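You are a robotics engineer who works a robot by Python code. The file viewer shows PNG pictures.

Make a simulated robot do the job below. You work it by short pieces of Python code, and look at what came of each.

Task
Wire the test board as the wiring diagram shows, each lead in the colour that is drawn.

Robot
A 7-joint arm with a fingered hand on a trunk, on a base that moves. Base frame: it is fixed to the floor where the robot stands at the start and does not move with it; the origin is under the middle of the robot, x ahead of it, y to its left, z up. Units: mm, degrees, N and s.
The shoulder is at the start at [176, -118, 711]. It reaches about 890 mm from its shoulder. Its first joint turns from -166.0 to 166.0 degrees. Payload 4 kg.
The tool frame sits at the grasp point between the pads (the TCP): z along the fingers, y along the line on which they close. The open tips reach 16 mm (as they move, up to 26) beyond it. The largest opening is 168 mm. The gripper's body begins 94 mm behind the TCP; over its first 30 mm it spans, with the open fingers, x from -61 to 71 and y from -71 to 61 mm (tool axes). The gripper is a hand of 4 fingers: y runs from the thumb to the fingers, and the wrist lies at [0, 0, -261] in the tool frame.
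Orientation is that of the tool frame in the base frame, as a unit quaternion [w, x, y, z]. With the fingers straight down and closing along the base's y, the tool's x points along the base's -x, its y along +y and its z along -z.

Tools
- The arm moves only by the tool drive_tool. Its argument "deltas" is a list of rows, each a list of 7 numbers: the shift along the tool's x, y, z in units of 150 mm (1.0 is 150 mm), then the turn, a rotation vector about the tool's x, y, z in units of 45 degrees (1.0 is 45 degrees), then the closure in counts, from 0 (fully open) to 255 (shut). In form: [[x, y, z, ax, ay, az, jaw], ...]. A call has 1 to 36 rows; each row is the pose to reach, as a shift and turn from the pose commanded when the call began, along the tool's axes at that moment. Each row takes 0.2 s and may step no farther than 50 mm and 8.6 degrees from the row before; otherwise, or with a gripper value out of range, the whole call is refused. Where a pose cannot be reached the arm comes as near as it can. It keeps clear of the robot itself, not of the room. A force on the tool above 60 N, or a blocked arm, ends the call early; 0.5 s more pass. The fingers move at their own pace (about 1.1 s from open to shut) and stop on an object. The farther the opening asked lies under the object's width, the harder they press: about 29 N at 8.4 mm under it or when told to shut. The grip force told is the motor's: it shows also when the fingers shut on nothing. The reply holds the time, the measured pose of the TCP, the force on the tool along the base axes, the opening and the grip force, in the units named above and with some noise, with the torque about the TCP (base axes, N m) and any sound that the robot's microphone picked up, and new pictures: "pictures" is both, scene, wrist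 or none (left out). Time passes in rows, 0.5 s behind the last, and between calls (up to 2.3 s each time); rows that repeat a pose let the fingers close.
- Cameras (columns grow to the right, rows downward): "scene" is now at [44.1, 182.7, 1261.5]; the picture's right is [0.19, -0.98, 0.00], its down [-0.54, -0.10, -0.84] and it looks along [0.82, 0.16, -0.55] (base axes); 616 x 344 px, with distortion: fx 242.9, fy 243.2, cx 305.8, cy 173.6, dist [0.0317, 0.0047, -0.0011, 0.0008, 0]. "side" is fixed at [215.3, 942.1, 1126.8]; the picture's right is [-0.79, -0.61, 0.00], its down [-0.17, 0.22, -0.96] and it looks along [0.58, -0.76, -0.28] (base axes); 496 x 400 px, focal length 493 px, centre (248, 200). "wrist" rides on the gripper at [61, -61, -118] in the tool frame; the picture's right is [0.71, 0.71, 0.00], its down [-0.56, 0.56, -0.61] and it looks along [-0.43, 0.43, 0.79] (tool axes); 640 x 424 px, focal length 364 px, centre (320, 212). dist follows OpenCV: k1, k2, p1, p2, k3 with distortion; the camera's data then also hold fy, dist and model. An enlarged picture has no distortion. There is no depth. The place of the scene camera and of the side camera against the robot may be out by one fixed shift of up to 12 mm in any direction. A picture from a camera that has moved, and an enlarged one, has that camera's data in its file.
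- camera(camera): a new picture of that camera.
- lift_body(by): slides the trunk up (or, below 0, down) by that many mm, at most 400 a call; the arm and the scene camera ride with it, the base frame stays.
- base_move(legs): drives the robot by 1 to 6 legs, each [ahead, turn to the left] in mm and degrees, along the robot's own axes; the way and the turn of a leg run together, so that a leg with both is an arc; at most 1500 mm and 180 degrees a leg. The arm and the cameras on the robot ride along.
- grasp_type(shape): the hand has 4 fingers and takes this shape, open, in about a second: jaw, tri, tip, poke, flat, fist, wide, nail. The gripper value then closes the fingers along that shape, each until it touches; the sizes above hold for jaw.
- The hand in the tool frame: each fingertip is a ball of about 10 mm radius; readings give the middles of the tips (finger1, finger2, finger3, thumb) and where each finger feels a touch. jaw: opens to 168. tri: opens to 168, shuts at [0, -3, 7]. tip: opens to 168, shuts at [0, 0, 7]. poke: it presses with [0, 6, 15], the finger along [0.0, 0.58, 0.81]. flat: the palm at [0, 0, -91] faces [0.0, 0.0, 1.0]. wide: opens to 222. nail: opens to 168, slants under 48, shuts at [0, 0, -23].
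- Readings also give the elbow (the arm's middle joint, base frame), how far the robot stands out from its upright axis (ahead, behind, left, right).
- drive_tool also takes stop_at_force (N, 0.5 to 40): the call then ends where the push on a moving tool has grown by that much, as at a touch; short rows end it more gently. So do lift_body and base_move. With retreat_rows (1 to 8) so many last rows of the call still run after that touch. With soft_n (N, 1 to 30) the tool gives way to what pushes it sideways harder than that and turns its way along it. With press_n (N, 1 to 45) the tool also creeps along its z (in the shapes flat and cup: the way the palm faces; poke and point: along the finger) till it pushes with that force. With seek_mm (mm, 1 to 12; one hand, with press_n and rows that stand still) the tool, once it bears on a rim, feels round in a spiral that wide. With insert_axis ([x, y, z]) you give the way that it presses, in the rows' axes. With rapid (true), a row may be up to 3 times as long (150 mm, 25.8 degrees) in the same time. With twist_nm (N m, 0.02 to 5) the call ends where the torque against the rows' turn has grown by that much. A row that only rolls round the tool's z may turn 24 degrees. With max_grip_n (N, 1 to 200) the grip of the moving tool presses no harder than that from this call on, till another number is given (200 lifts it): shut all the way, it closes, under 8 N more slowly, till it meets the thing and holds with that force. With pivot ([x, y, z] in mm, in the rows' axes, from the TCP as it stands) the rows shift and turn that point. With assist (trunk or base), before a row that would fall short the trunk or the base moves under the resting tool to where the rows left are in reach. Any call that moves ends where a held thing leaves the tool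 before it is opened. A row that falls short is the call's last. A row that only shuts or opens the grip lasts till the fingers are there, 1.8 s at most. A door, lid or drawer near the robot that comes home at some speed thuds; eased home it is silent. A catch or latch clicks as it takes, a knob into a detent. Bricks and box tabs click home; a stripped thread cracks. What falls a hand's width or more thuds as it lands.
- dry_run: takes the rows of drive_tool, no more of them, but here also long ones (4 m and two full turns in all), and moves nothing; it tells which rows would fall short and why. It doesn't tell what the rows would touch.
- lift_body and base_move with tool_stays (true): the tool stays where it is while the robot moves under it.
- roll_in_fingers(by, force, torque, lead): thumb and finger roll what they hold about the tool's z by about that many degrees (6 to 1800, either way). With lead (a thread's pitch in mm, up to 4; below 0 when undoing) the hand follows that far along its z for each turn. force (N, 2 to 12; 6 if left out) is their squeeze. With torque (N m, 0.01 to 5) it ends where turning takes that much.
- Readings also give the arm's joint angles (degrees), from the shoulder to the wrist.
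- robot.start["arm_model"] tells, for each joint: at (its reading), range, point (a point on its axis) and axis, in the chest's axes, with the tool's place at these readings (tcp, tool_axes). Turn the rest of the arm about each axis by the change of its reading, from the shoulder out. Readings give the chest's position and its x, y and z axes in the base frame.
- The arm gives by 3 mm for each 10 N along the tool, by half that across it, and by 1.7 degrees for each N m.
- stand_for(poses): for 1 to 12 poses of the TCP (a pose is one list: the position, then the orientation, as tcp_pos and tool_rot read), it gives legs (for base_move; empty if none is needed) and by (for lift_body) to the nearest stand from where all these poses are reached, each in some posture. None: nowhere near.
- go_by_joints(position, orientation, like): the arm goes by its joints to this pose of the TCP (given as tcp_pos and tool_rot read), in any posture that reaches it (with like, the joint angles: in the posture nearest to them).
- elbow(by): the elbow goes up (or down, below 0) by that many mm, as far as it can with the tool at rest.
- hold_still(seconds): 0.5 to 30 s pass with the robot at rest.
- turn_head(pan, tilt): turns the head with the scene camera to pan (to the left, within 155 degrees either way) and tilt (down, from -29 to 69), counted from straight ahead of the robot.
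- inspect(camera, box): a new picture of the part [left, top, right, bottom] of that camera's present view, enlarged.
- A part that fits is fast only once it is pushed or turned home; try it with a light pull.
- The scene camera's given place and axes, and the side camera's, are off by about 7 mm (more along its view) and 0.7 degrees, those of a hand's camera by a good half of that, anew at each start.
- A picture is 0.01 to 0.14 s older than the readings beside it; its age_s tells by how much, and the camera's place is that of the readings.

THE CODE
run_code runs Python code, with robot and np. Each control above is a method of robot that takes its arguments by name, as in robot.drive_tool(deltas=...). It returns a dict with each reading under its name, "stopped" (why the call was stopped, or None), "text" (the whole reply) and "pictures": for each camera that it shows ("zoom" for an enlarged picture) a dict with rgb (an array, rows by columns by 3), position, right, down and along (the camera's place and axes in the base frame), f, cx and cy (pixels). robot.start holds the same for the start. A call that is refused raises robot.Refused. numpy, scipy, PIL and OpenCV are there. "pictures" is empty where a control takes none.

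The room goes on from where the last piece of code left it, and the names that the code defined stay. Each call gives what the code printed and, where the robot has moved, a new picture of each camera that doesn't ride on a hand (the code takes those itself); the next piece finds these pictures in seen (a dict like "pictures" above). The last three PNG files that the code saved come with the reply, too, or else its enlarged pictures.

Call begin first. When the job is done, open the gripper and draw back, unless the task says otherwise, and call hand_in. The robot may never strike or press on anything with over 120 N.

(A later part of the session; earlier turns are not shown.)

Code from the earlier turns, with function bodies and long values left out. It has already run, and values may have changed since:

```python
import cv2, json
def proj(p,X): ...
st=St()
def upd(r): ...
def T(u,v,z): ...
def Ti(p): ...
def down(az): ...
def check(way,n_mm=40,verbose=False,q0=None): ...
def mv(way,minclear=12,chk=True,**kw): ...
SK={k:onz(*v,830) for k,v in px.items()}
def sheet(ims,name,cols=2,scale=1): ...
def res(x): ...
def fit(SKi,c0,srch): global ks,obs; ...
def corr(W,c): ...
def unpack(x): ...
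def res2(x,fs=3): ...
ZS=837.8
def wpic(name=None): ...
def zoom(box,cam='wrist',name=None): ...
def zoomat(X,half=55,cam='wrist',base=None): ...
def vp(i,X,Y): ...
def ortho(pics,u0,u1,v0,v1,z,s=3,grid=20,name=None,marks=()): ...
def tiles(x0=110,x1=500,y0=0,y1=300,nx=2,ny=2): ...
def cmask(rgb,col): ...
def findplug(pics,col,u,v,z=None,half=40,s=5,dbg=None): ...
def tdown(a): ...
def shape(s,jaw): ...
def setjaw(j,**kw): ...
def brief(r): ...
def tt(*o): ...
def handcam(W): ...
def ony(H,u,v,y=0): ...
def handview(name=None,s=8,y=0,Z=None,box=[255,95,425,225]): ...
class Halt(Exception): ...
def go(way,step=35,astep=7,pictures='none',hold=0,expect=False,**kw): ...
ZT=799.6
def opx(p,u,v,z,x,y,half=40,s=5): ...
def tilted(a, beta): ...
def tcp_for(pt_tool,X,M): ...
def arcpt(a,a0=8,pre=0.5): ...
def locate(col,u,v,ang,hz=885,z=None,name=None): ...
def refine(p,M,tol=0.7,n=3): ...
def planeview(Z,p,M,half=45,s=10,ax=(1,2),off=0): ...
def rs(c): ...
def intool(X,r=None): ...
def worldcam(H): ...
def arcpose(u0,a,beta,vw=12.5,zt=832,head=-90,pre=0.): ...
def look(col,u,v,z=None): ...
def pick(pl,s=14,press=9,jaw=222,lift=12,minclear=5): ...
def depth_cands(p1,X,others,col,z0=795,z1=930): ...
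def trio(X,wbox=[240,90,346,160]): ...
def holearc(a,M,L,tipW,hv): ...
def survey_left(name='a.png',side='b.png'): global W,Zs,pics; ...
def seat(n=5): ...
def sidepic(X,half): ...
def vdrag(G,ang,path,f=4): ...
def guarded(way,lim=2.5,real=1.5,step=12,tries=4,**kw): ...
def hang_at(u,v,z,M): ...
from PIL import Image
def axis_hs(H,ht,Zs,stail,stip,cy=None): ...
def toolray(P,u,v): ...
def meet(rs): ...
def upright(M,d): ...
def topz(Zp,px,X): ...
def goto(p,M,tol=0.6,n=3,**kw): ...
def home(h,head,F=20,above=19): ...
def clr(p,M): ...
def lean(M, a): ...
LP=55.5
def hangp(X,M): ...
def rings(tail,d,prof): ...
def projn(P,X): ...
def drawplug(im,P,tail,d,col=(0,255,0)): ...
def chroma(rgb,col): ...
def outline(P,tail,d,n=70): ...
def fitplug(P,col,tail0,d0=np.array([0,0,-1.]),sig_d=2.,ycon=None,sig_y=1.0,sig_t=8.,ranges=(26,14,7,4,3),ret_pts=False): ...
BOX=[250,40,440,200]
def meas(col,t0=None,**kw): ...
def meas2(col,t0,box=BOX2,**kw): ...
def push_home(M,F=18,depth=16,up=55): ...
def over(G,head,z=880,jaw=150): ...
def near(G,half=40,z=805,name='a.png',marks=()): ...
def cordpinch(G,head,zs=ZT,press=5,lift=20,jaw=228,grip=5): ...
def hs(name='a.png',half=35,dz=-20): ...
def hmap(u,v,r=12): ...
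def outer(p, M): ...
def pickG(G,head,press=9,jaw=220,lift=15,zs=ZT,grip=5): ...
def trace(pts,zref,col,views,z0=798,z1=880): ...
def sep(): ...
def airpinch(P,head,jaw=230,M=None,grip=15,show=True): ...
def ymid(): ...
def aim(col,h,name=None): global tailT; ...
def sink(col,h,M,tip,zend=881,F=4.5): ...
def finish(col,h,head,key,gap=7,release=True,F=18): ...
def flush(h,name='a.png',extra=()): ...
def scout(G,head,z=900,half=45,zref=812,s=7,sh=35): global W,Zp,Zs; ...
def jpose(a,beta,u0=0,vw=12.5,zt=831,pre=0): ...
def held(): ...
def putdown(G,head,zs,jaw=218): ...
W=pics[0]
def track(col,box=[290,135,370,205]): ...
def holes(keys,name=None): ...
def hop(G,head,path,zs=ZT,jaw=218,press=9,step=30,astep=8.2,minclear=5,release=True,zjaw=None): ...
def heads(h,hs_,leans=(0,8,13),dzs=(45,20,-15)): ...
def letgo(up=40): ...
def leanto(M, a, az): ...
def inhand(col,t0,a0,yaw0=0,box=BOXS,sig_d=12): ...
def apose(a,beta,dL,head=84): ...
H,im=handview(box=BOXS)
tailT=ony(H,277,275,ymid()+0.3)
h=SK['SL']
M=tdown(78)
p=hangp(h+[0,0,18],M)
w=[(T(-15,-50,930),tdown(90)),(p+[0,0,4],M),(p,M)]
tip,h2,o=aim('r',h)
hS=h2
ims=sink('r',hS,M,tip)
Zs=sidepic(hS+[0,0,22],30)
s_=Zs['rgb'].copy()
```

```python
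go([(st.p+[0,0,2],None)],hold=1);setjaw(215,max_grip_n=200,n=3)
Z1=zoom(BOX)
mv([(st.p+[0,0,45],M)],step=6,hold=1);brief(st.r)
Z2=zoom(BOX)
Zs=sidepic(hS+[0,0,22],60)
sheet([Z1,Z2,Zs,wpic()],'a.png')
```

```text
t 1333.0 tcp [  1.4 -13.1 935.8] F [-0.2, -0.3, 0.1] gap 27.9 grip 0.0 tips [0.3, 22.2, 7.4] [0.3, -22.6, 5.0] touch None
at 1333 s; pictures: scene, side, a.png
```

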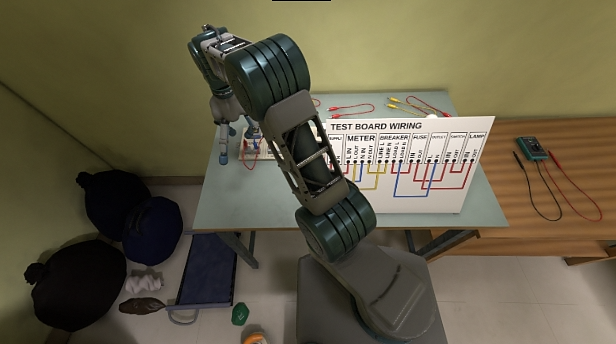

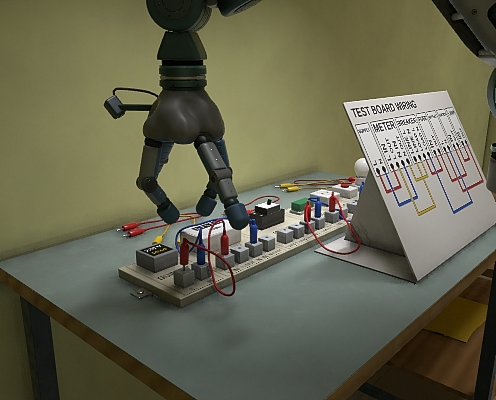

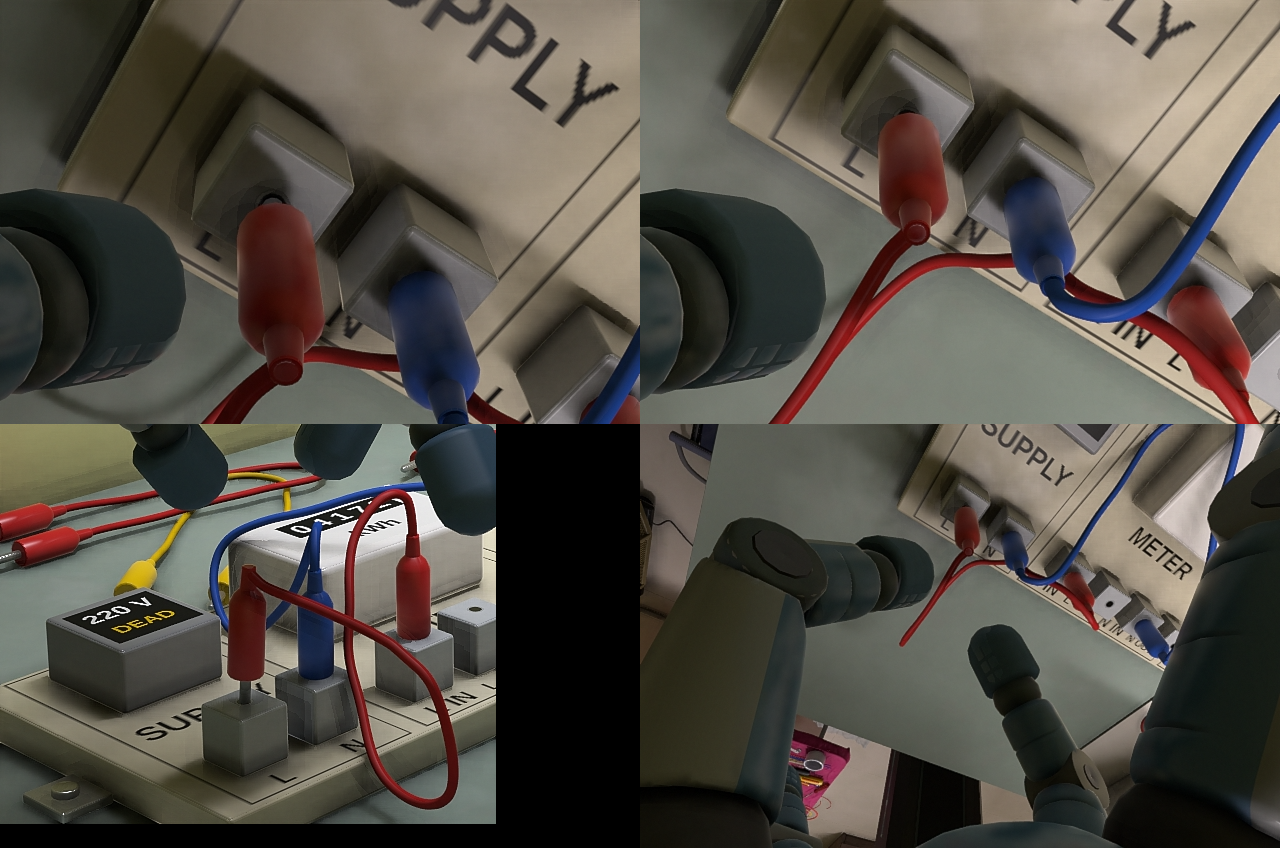

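```python
hS=T(0.2,0.4,ZS);M=tdown(140)
p=tcp_for([0,0.5,6],hS+[0,0,8+18],M)
mv([(np.r_[p[:2],936],M)],hold=1)
guarded([(p+[0,0,8],M)],step=5)
o1=finish('r',hS,140,'SL',gap=8,release=False);flush(hS,extra=[o1])
```

```text
outer [[62, 53, 44], [62, 53, 44]]
tail [  2.4  -1.7 887. ] dir [-0.008, 0.009] axis at pinch (tool) [-3.1  0.4  6. ] 66 0.14
tail [  3.6  -0.4 886.4] dir [-0.001, 0.006] axis at pinch (tool) [-2.   1.2  6. ] 65 0.15
contact [ 0.2 -0.8  5.2] tips [ 0.  -0.8  5.3] rel [ 0.2  0.  -0. ] grip 26.0 F [0.2, 0.01, -0.22]
t 1352.9 tcp [  1.6   0.1 854.5] F [0.3, 1.1, 4.3] gap 11.9 grip 25.7 tips [-1.0, 11.2, 5.0] [0.4, -13.5, 4.6] touch [None, [0.7, 5.5, 4.9], None, [-0.5, -7.6, 5.2]] 
went 13.8 stopped
at 1357 s; pictures: scene, side, a.png
```

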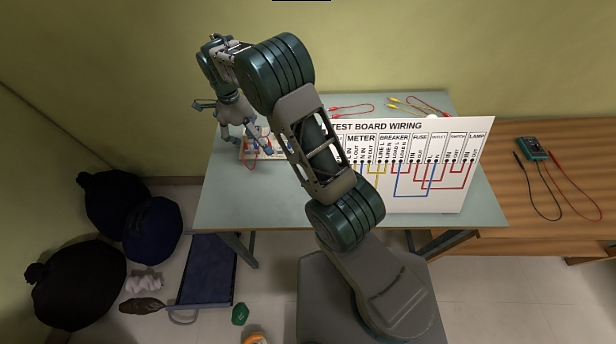

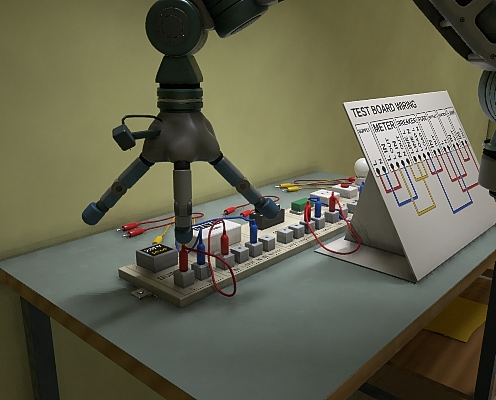

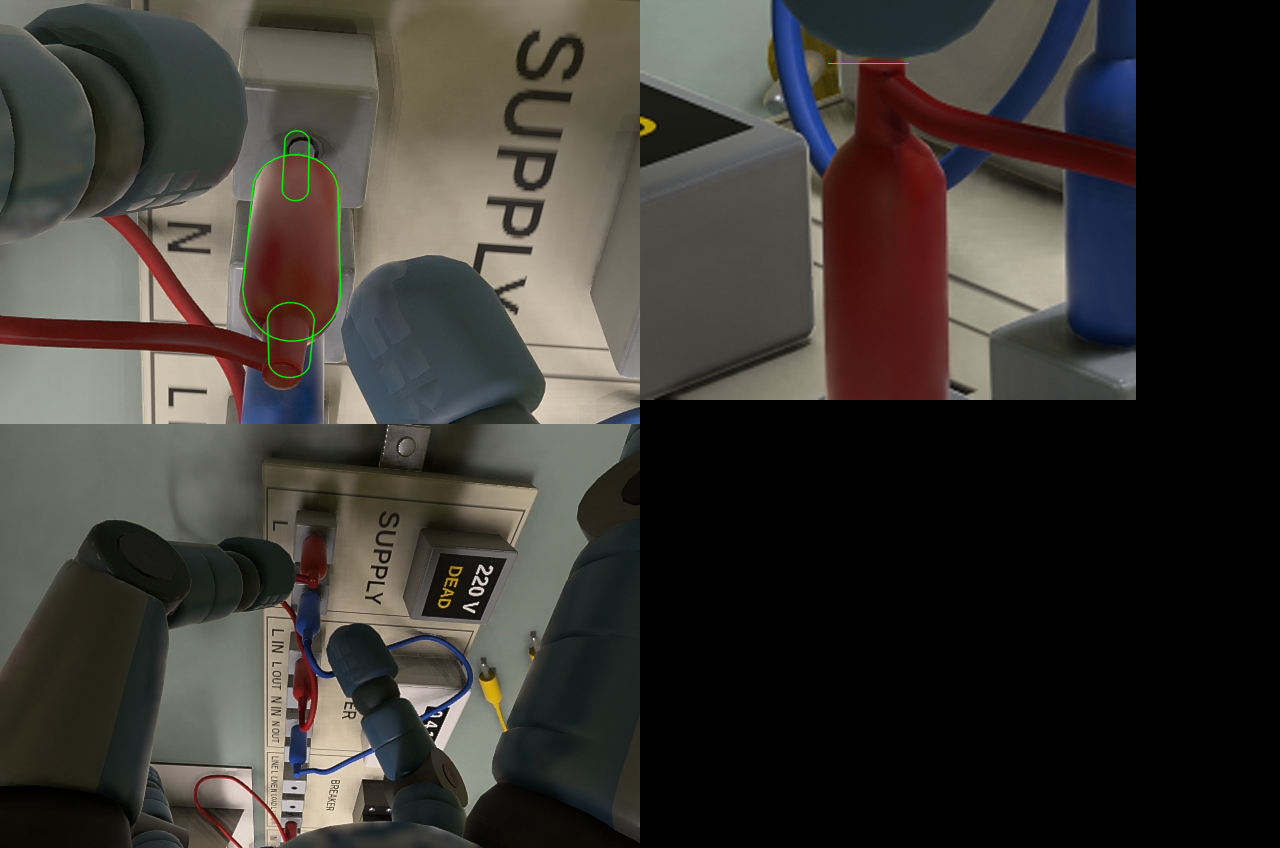

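```python
mv([(T(20,60,1000),M)],hold=1);brief(st.r)
print(st.r['text'])
```

```text
SHORT by 4.2 []
t 1358.0 tcp [ 21.5  63.4 998.1] F [-0.6, 0.0, -1.0] gap 26.3 grip 0.1 tips [0.0, 22.3, 7.5] [-0.3, -23.6, 7.0] touch None 
time_s: 1358.0
tcp_pos: [741.1, 456.4, 998.1]
tool_rot: [0.0, 0.924, 0.383, -0.003]
force: [-0.6, 0.0, -1.0]
wrist_torque: [-0.01, 0.0, 0.03]
finger_gap: 26.3
grip_force: 0.1
shape: tip
fingertips: [[124.2, 0.5, -11.5], [0.0, 22.3, 7.5], [-123.8, 0.3, -12.1], [-0.3, -23.6, 7.0]]
joint angles: [-33.8, 0.0, 43.3, 54.9, 0.0, 82.1, 73.3]
elbow: [486.6, 316.0, 1262.4]
joints allow a turn about the tool's z of: [140.0, -290.0]
trunk travel left (down, up): [-582.0, 8.0]
robot x, y, heading: [103.0, 148.0, -5.6]
stands out: [703.0, 264.0, 482.0, 267.0]
chest position: [101.0, 148.1, 1097.6]
chest axes: [[0.9957, -0.0927, 0.0001], [0.0927, 0.9957, -0.0002], [0.0, 0.0002, 1.0]]
head pan, tilt: [0.0, 58.1]
at 1358 s; pictures: scene, side
```

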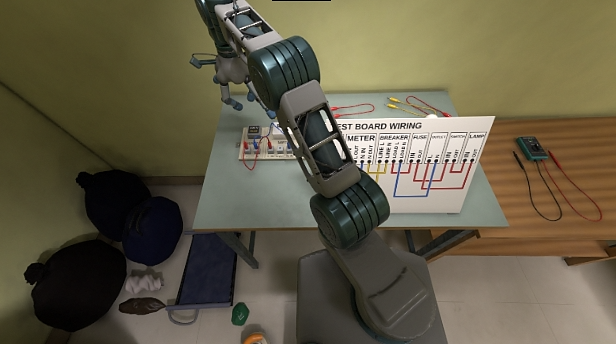

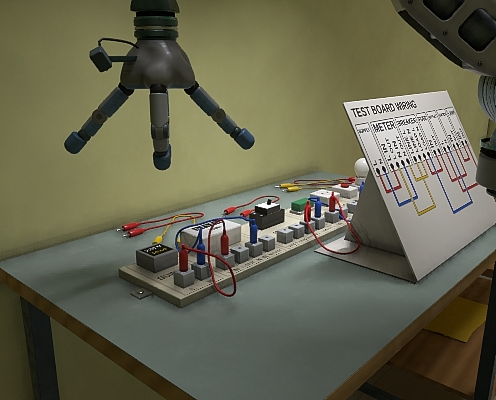

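```python
r=upd(robot.base_move(legs=[[70,0]]));print(r['robot x, y, heading'],r['stopped']);brief(r);print(r['joint angles'])
M=tdown(135)
print(check([(T(190,170,1000),M)]))
mv([(T(190,170,1000),M,200)],hold=2);brief(st.r)
P1=tiles(60,560,0,330,3,2)
ortho(P1,20,380,100,330,803,s=3.4,name='a.png');Image.fromarray(P1[0]['rgb']).save('b.png')
```

```text
[171.7, 139.2, -5.0] None
t 1359.4 tcp [ 21.3 135.9 997.4] F [-0.9, -0.2, 0.7] gap 26.1 grip 0.0 tips [0.0, 22.3, 7.5] [-0.3, -23.6, 7.0] touch None 
[-33.8, -0.1, 43.3, 55.0, 0.2, 82.0, 73.2]
{'clear': (67, 'link0-card'), 'err': np.float64(0.0), 'lim': 35, 'q': [-23.0, 6.0, 31.0, 74.0, -0.0, 74.0, 62.0]}
t 1360.8 tcp [191.1 169.1 998.9] F [0.0, -0.38, -0.31] gap 36.4 grip 0.1 tips [-0.3, 28.0, 6.9] [0.1, -27.9, 7.0] touch None
at 1361 s; pictures: scene, side, a.png, b.png
```

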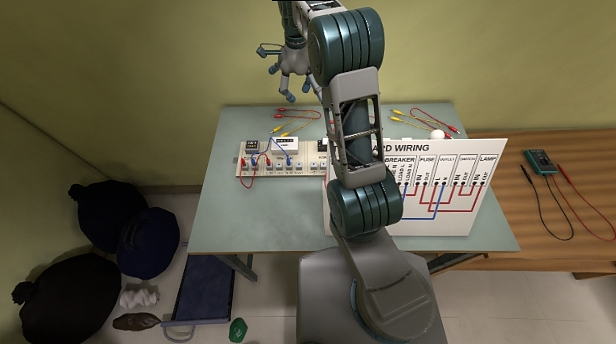

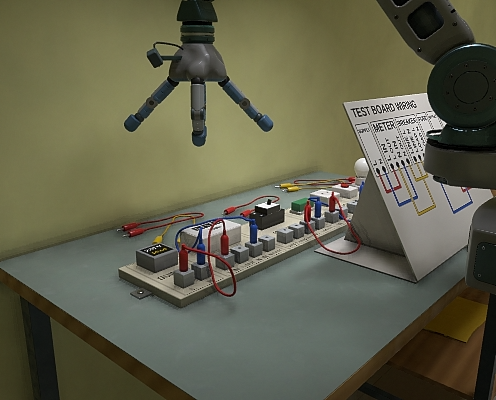

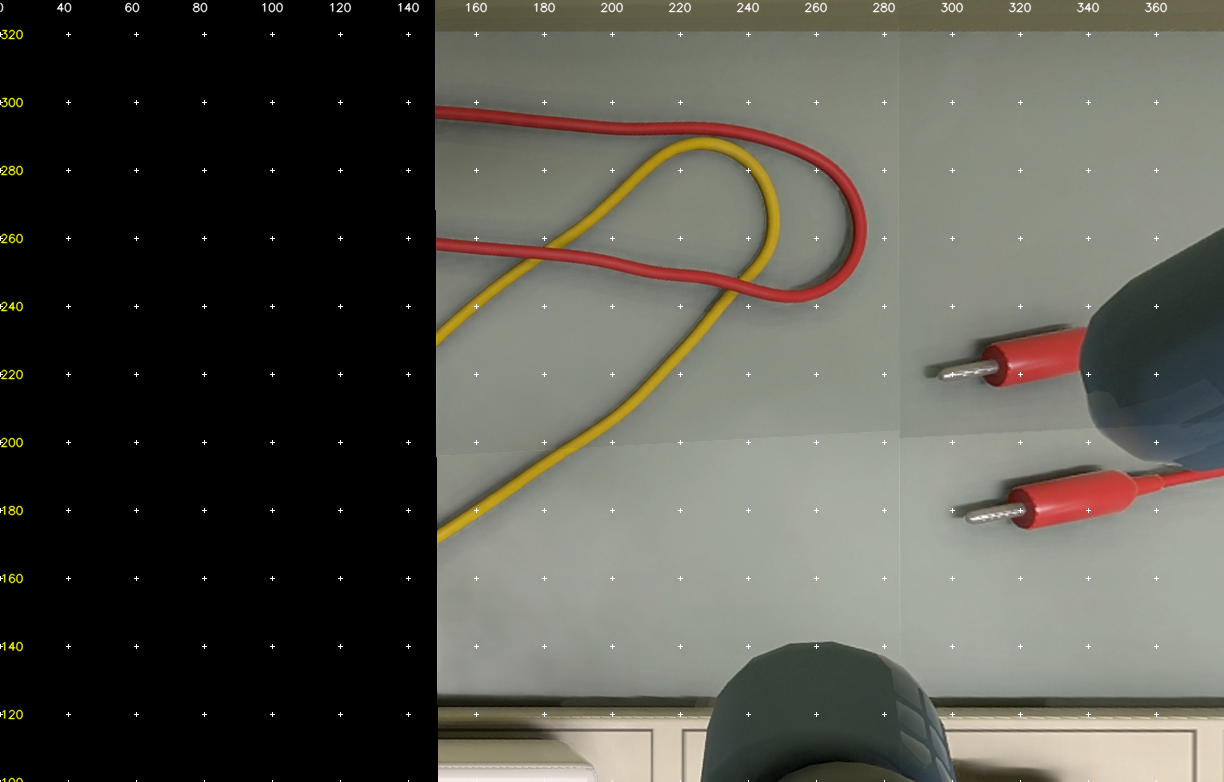

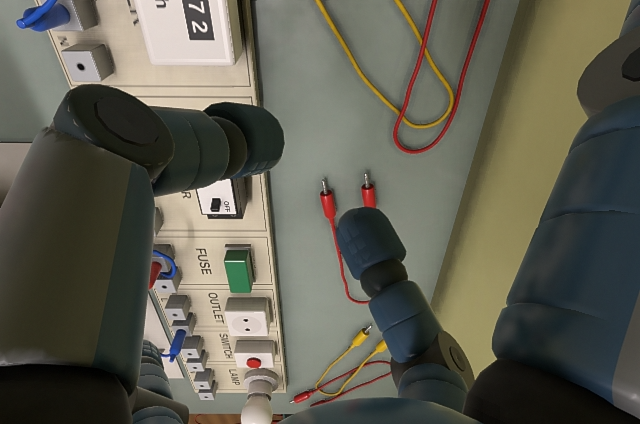

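```python
M=tdown(160)
print(check([(T(60,170,990),M)]))
mv([(T(60,170,990),M,150)],hold=2);brief(st.r)
P2=tiles(160,520,0,300,3,2)
ortho(P1+P2,20,380,100,330,803,s=3.4,name='a.png');Image.fromarray(P2[0]['rgb']).save('b.png')
```

```text
{'clear': (67, 'link0-card'), 'err': np.float64(0.0), 'lim': 32, 'q': [-28.0, -2.0, 46.0, 51.0, -0.0, 83.0, 50.0]}
t 1362.5 tcp [ 58.4 170.5 990.2] F [0.16, 0.64, 0.12] gap 68.3 grip 0.0 tips [0.1, 44.0, 6.1] [-0.3, -43.9, 7.1] touch None
at 1362 s; pictures: scene, side, a.png, b.png
```

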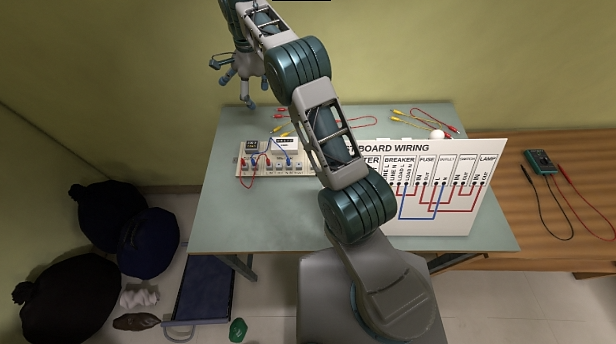

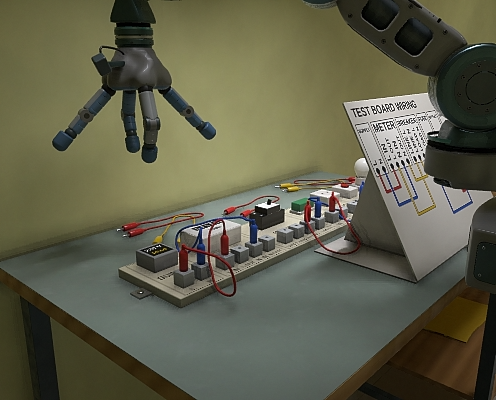

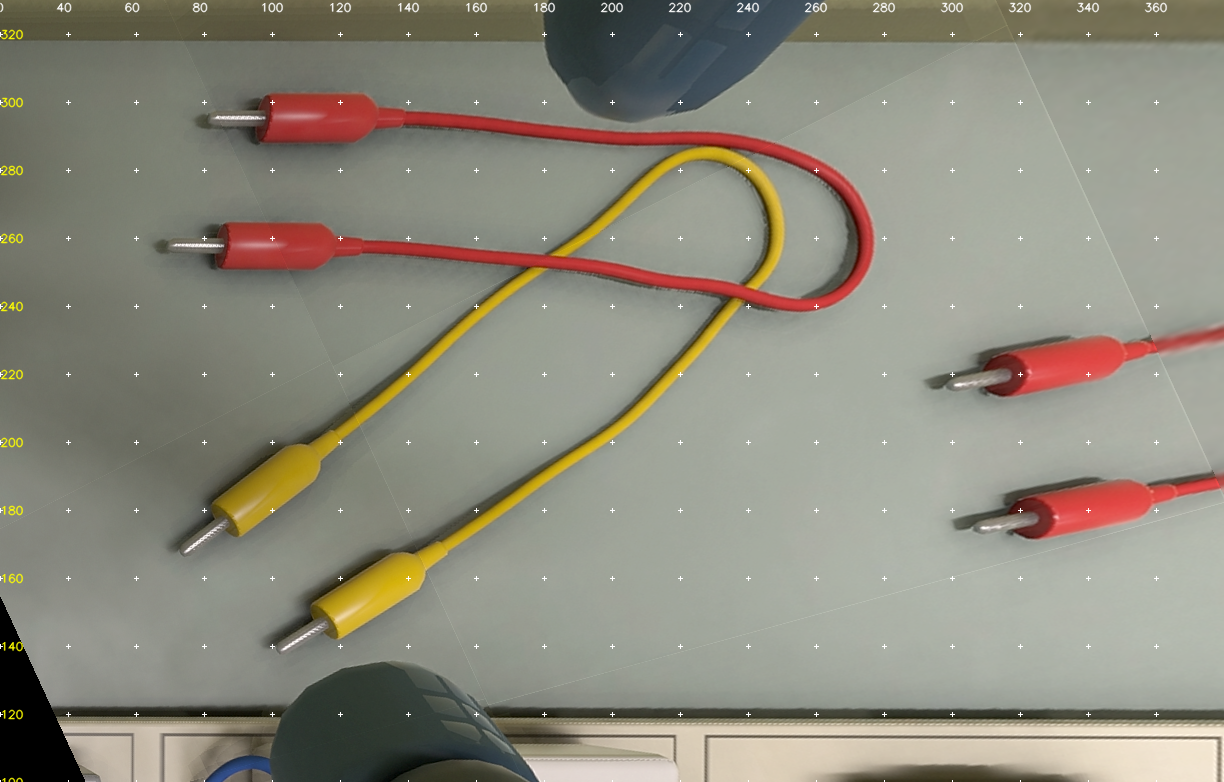

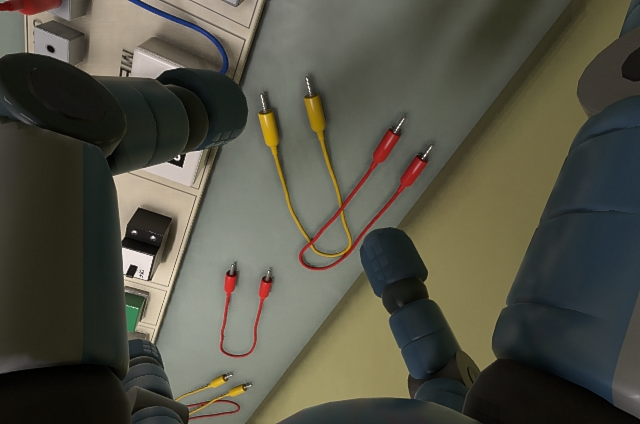

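```python
G=(161,175.5);hd=204;M=tdown(hd)
print(outer(T(*G,ZT+18),M),check([(T(*G,880),M),(T(*G,815),M)]))
mv([(T(*G,930),M,215),(T(*G,868),M,215)],hold=2);refine(T(*G,868),M,1,2);brief(st.r)
scout(G,hd,half=50,zref=806.3,s=7)
Image.fromarray(W['rgb']).save('b.png')
```

```text
[[10, 7, 2], [20, 11, 2]] {'clear': (59, 'link0-card'), 'err': np.float64(0.0), 'lim': 39, 'q': [-14.0, -9.0, 51.0, 79.0, -0.0, 50.0, -1.0]}
t 1365.3 tcp [161.4 174.9 867.3] F [-0.5, 0.1, 0.6] gap 27.1 grip 0.1 tips [0.9, 22.7, 6.7] [0.4, -23.5, 6.1] touch None
at 1365 s; pictures: scene, side, a.png, b.png
```

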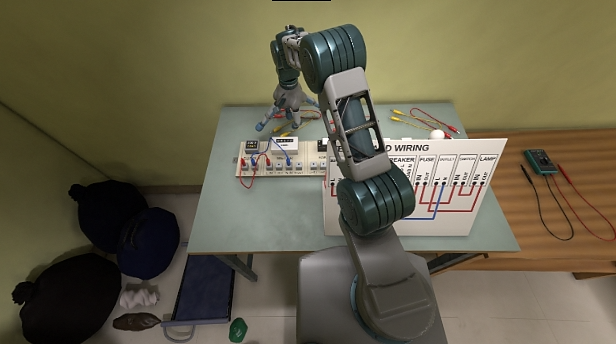

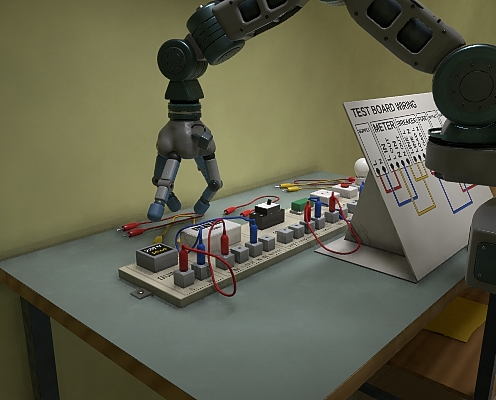

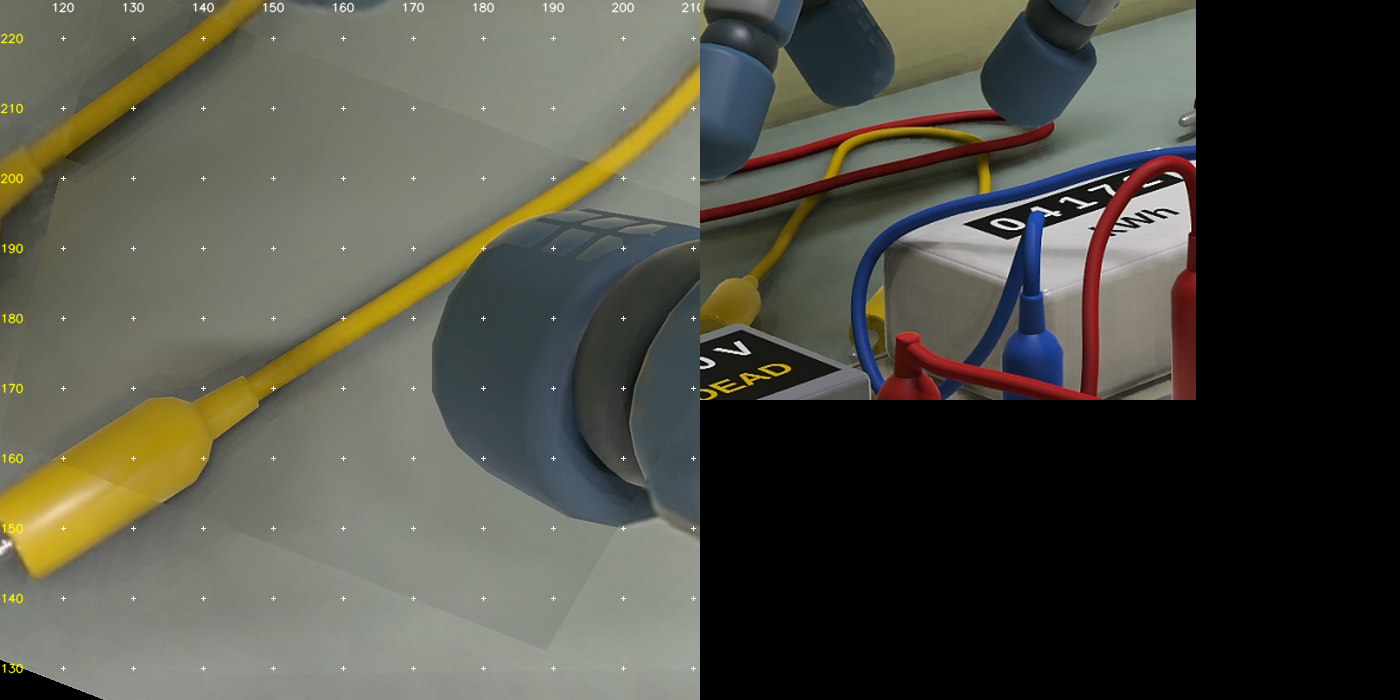

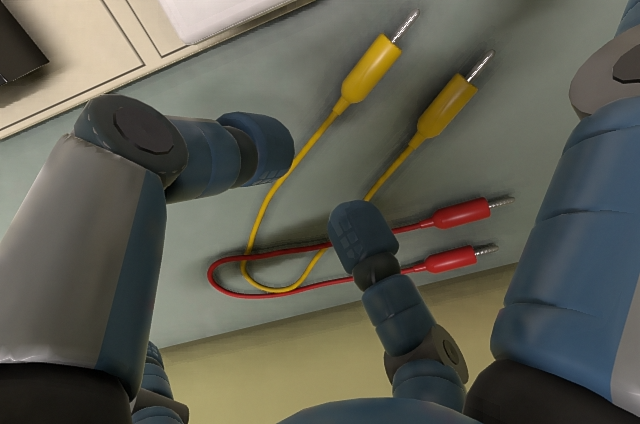

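```python
G=(156.8,175.7);hd=205;M=tdown(hd);print(outer(T(*G,ZT+18),M))
cordpinch(G,hd,press=8,jaw=232,lift=25);print(sep())
H,im=handview();sheet([im,wpic()],'a.png')
```

```text
[[9, 4, 2], [20, 11, 2]]
t 1370.7 tcp [157.7 176.5 818.4] F [0.9, -0.7, 0.7] gap 14.7 grip 0.1 tips [-0.4, 16.8, 7.7] [-0.2, -17.1, 7.4] touch [None, None, None, [-2.2, -16.9, 18.0]] 
t 1373.9 tcp [156.7 177.4 820. ] F [0.32, 0.51, 8.95] gap 0.0 grip 4.7 tips [0.5, 7.6, 8.5] [-0.5, -7.4, 7.0] touch [None, [-0.3, 7.6, 16.3], None, None] 
t 1375.4 tcp [156.5 177.1 840.8] F [-0.4, -0.2, -0.7] gap 0.0 grip 4.9 tips [0.5, 7.6, 8.5] [-0.5, -7.4, 7.0] touch None 
15.0
at 1376 s; pictures: scene, side, a.png
```

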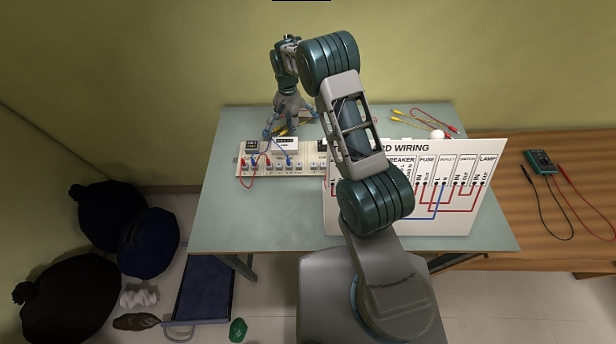

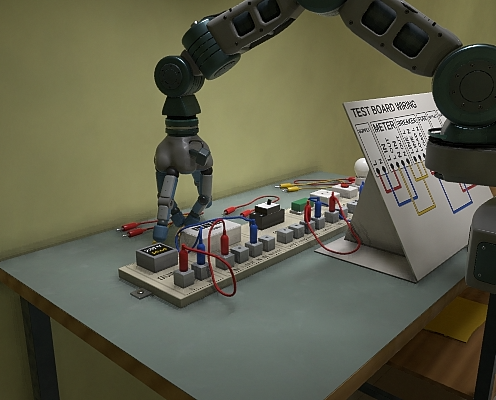

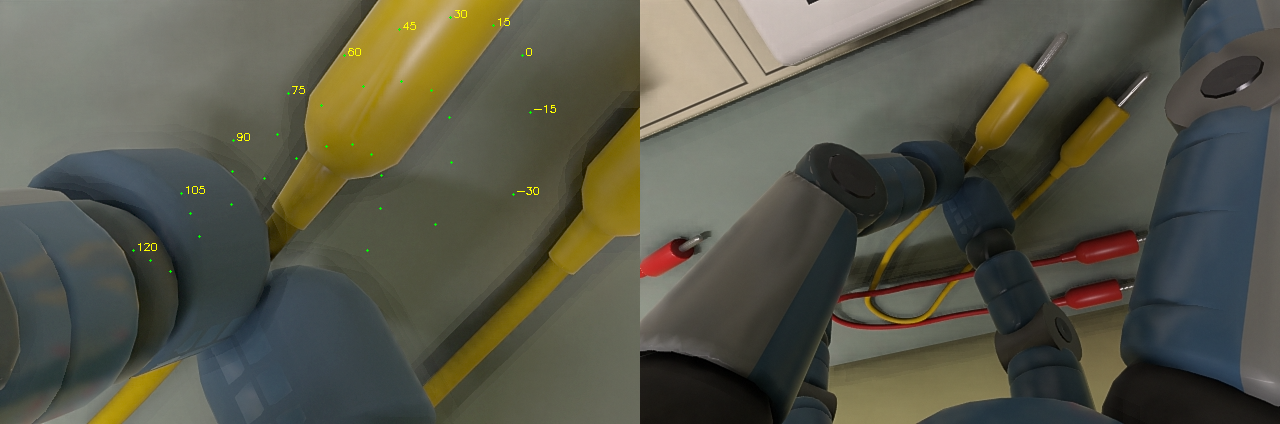

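```python
print(ony(H,283,220,ymid()))
M=tdown(200)
r=go([(T(172,181,832),M),(T(180,184,823),M)],step=5,hold=1);brief(r);print(sep())
letgo(45);brief(st.r)
scout((178,183),200,half=50,zref=806.3,s=7)
Image.fromarray(W['rgb']).save('b.png')
```

```text
[ 9.5  0.1 18.2]
t 1377.3 tcp [180.1 183.4 823.8] F [-0.5, 0.3, 0.0] gap 0.0 grip 5.3 tips [0.5, 7.6, 8.5] [-0.5, -7.4, 7.0] touch None 
15.0
t 1380.0 tcp [181.2 185.  868.4] F [-0.6, -0.3, -0.1] gap 28.1 grip 0.1 tips [-0.1, 23.3, 5.7] [0.4, -23.8, 7.0] touch None
at 1380 s; pictures: scene, side, a.png, b.png
```

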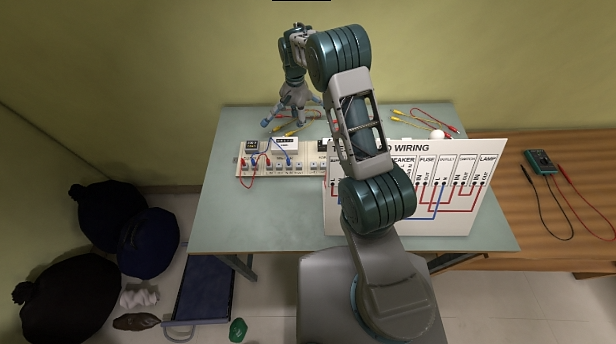

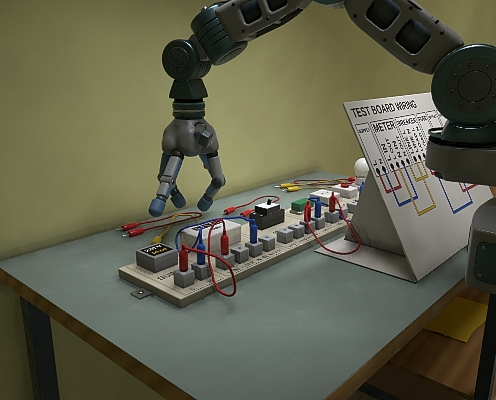

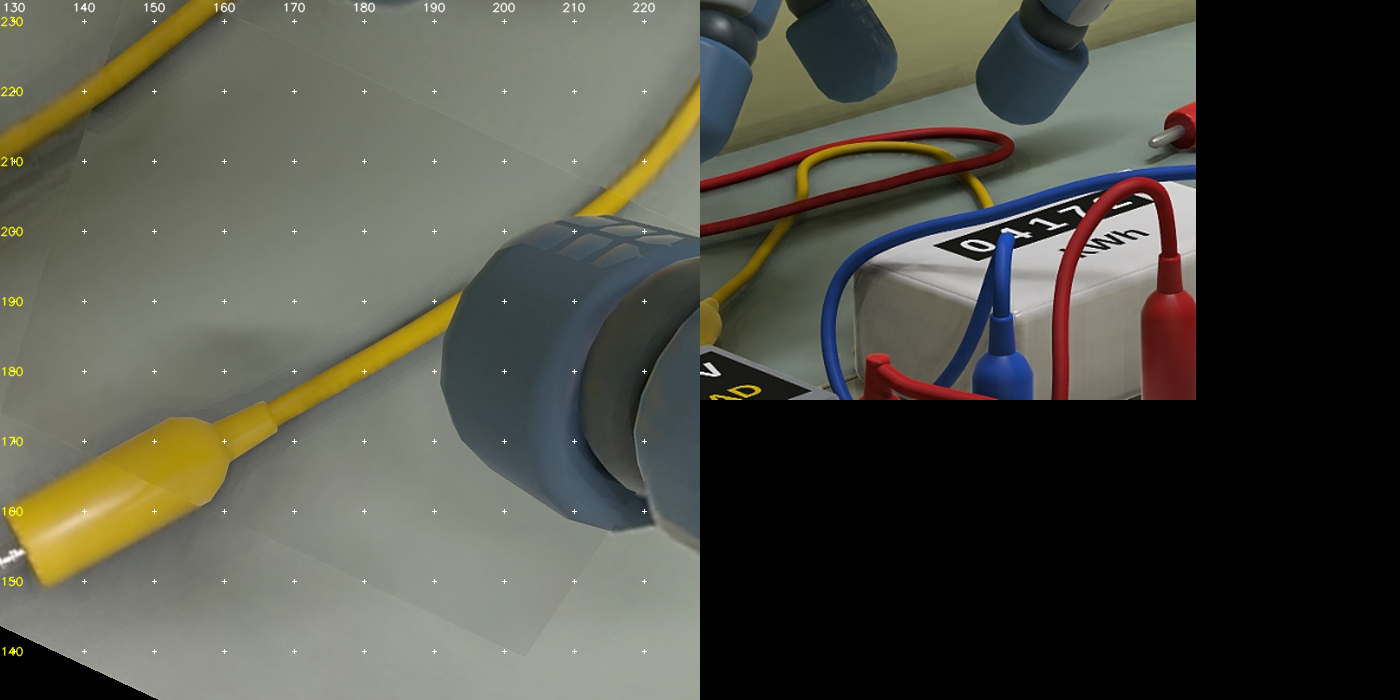

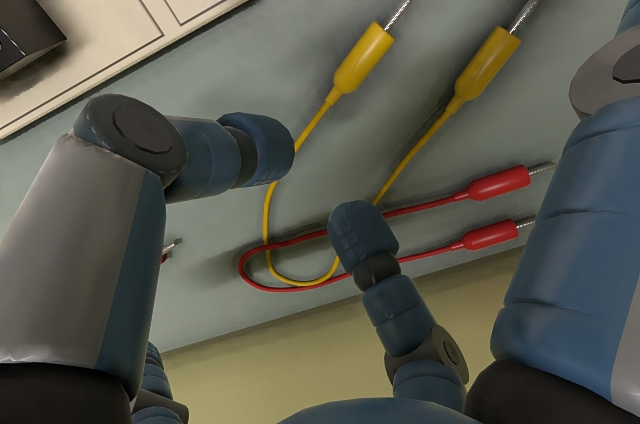

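```python
G=(176.7,179.0);hd=207;M=tdown(hd);print(outer(T(*G,ZT+18),M))
jaw=232;z1=ZT+29
guarded([(T(*G,z1),M,jaw)],step=6,minclear=5,max_grip_n=200);refine(T(*G,z1),M,0.9,2)
r=go([(T(*G,ZT+11),M)],step=3,stop_at_force=2.5,expect=True);brief(r)
r=setjaw(jaw,press_n=5,n=4);brief(r)
Z0=zoom([255,135,385,265])
r=setjaw(246,press_n=5,n=3);brief(r);print(sep())
Z1=zoom([255,135,385,265])
r=setjaw(254,press_n=5,n=3);brief(r);print(sep(),r['fingertips'])
r=go([(st.p+[0,0,25],None)],step=6,hold=1);brief(r);print(sep())
H,im=handview();sheet([Z0,Z1,im,wpic()],'a.png')
```

```text
[[9, 4, 2], [20, 11, 2]]
t 1384.8 tcp [177.1 178.9 817.3] F [-0.7, -0.7, 1.1] gap 16.6 grip 0.2 tips [0.1, 17.6, 5.9] [0.6, -16.6, 5.9] touch [None, [-1.7, 17.1, 17.9], None, [-0.7, -18.2, 17.6]] 
t 1385.8 tcp [177.2 178.6 817.8] F [-0.84, -0.15, 4.8] gap 13.7 grip 0.2 tips [0.4, 16.2, 7.2] [0.2, -17.4, 7.8] touch [None, [0.2, 17.7, 18.2], None, [-0.6, -17.2, 18.0]] 
t 1388.2 tcp [176.5 179.4 813.5] F [0.38, 1.02, 4.55] gap 10.5 grip 15.7 tips [-0.2, 6.2, 2.0] [0.3, -7.5, 2.6] touch [[120.7, -5.3, -0.4], None, [-98.7, 0.0, 12.5], None] 
13.7
t 1389.2 tcp [176.9 179.3 813.2] F [0.85, 0.74, 4.5] gap 10.4 grip 29.3 tips [0.0, 5.1, 1.7] [0.3, -7.5, 2.6] touch [[121.4, -5.5, -0.9], None, [-99.5, 0.5, 13.2], None] 
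12.6 [[112.6, 0.4, -3.3], [0.0, 5.1, 1.7], [-100.0, 0.7, 3.6], [0.3, -7.5, 2.6]]
t 1390.8 tcp [176.  178.  836.6] F [0.0, -0.2, 0.9] gap 10.5 grip 29.0 tips [0.0, 5.1, 1.7] [0.3, -7.5, 2.6] touch None 
12.6
at 1391 s; pictures: scene, side, a.png
```

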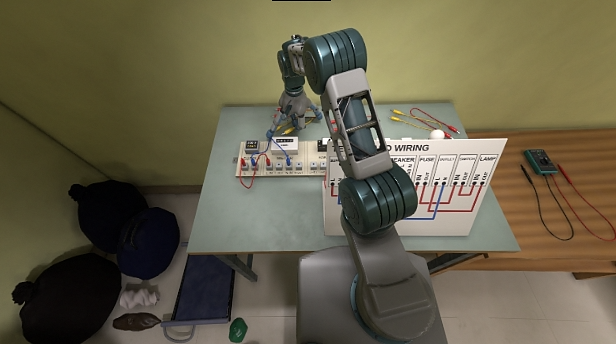

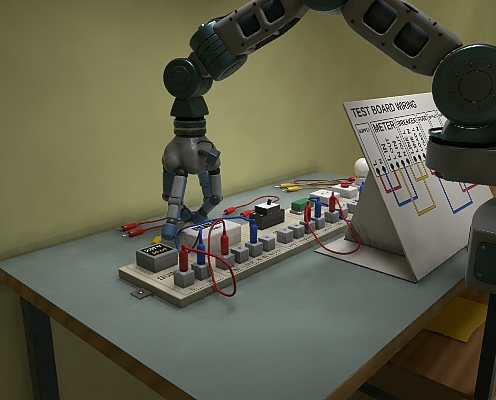

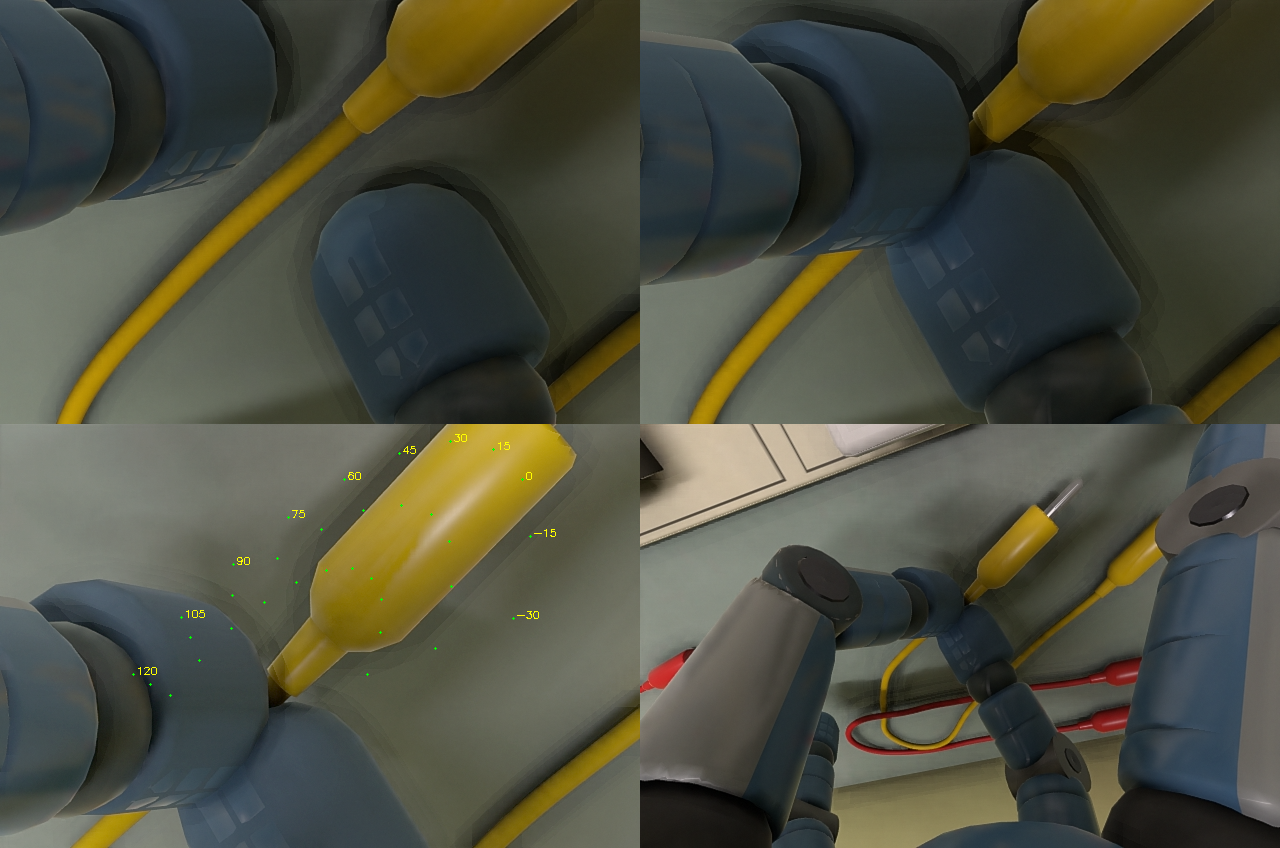

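```python
ims=[im]
for i in range(3):
    r=upd(robot.hold_still(seconds=5));H,im=handview();ims.append(im);brief(r);print(sep())
sheet(ims,'a.png');print(ony(H,283,260,ymid()))
```

```text
t 1396.0 tcp [176.1 178.  836.5] F [-0.05, -0.01, -0.25] gap 10.6 grip 29.1 tips [0.0, 5.1, 1.7] [0.3, -7.5, 2.6] touch None 
12.6
t 1401.0 tcp [176.1 178.  836.5] F [0.06, 0.03, -0.1] gap 10.6 grip 28.9 tips [0.0, 5.1, 1.7] [0.3, -7.5, 2.6] touch None 
12.6
t 1406.0 tcp [176.1 178.  836.5] F [0.03, 0.01, -0.09] gap 10.6 grip 28.9 tips [0.0, 5.1, 1.7] [0.3, -7.5, 2.6] touch None 
12.6
[10.4 -1.2  6.1]
at 1406 s; pictures: scene, side, a.png
```

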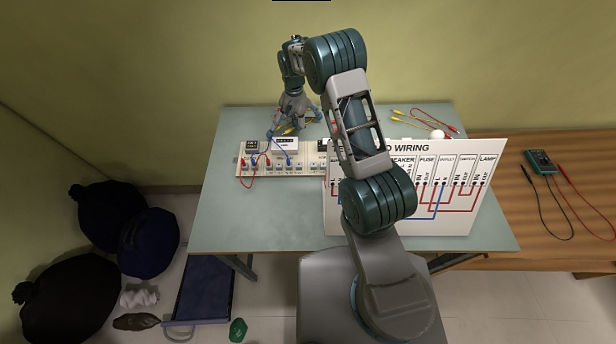

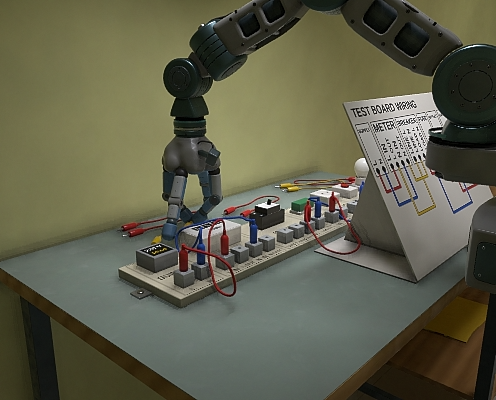

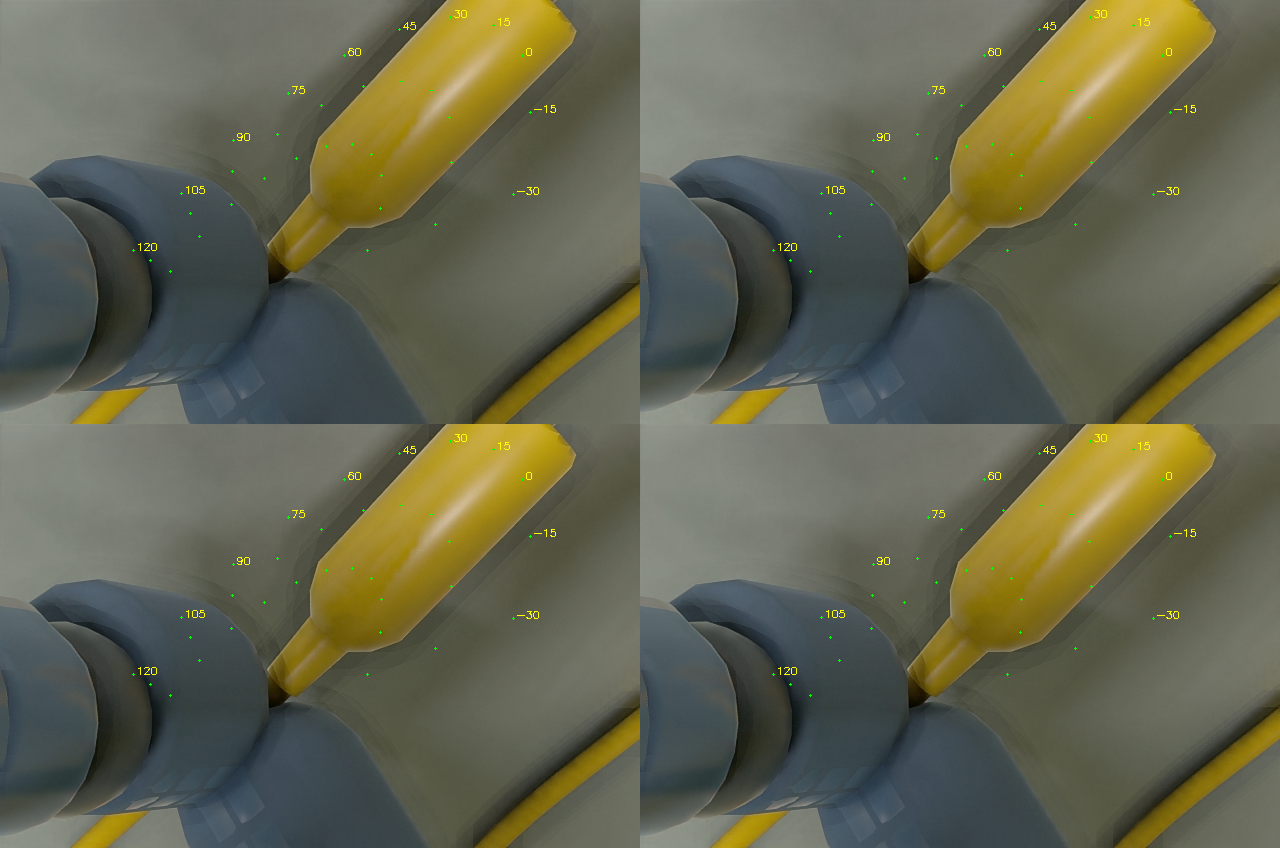

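```python
r=go([(T(172,176,860),M),(T(160,168,900),M)],step=6,hold=4);brief(r);print(sep())
H,im=handview();Zs=sidepic(st.p-[0,0,25],45);sheet([im,Zs],'a.png')
```

```text
t 1409.2 tcp [160.6 167.5 899.6] F [-0.16, -0.01, -0.41] gap 10.6 grip 28.8 tips [0.0, 5.1, 1.7] [0.3, -7.5, 2.6] touch None 
12.6
at 1409 s; pictures: scene, side, a.png
```

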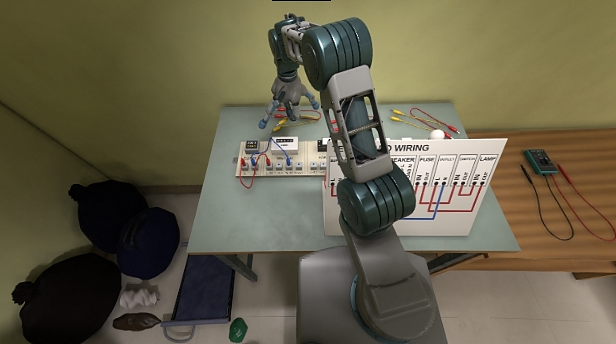

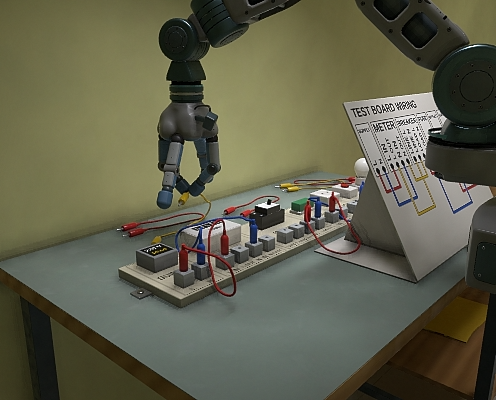

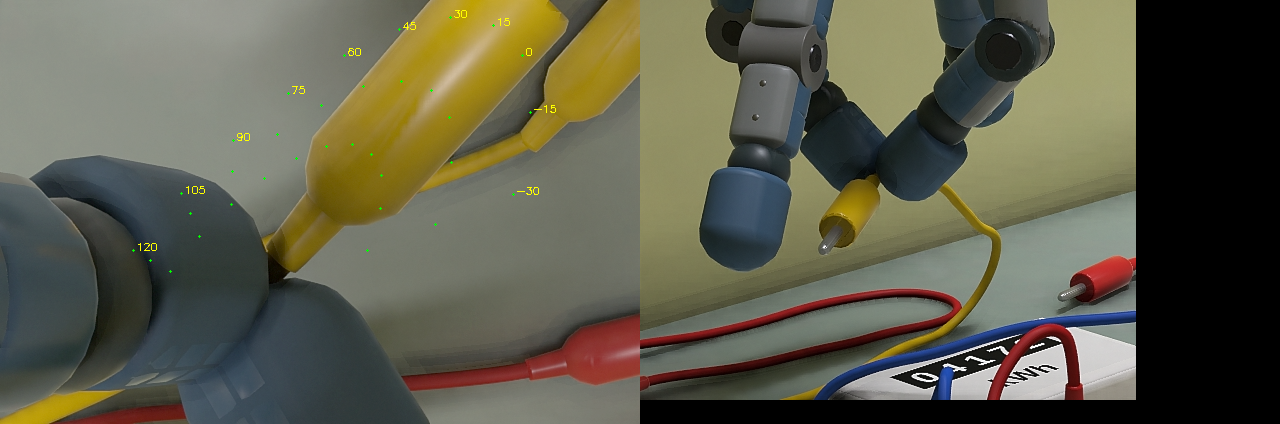

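```python
M=tdown(275);tailT=np.array([10.4,-1.0,6.1]);a=np.radians(36);dT=np.array([np.cos(a),0,np.sin(a)]);tipT=tailT+dT*LP
p=tcp_for(tipT,T(165,125,843),M);print(Ti(p),outer(p,M))
mv([(T(163,175,900),M),(p,M)],step=10,hold=2);brief(st.r)
W=wpic();Z=zoomat(T(165,120,843),90,base=W);Zs=sidepic(T(165,125,850),45)
for P in (Z,Zs):
    for X,c in ((st.p+st.R@tipT,(0,255,0)),(T(165,113,847),(255,0,0)),(T(182,113,847),(255,0,0)),(T(165,113,839),(0,0,255))):
        q=proj(P,X);cv2.circle(P['rgb'],(int(q[0]),int(q[1])),3,c,-1)
sheet([Z,Zs,W],'a.png')
```

```text
[159.2 180.  881.7] [[37, 28, 19], [84, 75, 66]]
t 1412.1 tcp [158.6 180.3 881.8] F [-0.05, 0.3, -0.65] gap 10.6 grip 29.3 tips [0.0, 5.1, 1.7] [-0.1, -7.3, 2.8] touch None
at 1412 s; pictures: scene, side, a.png
```

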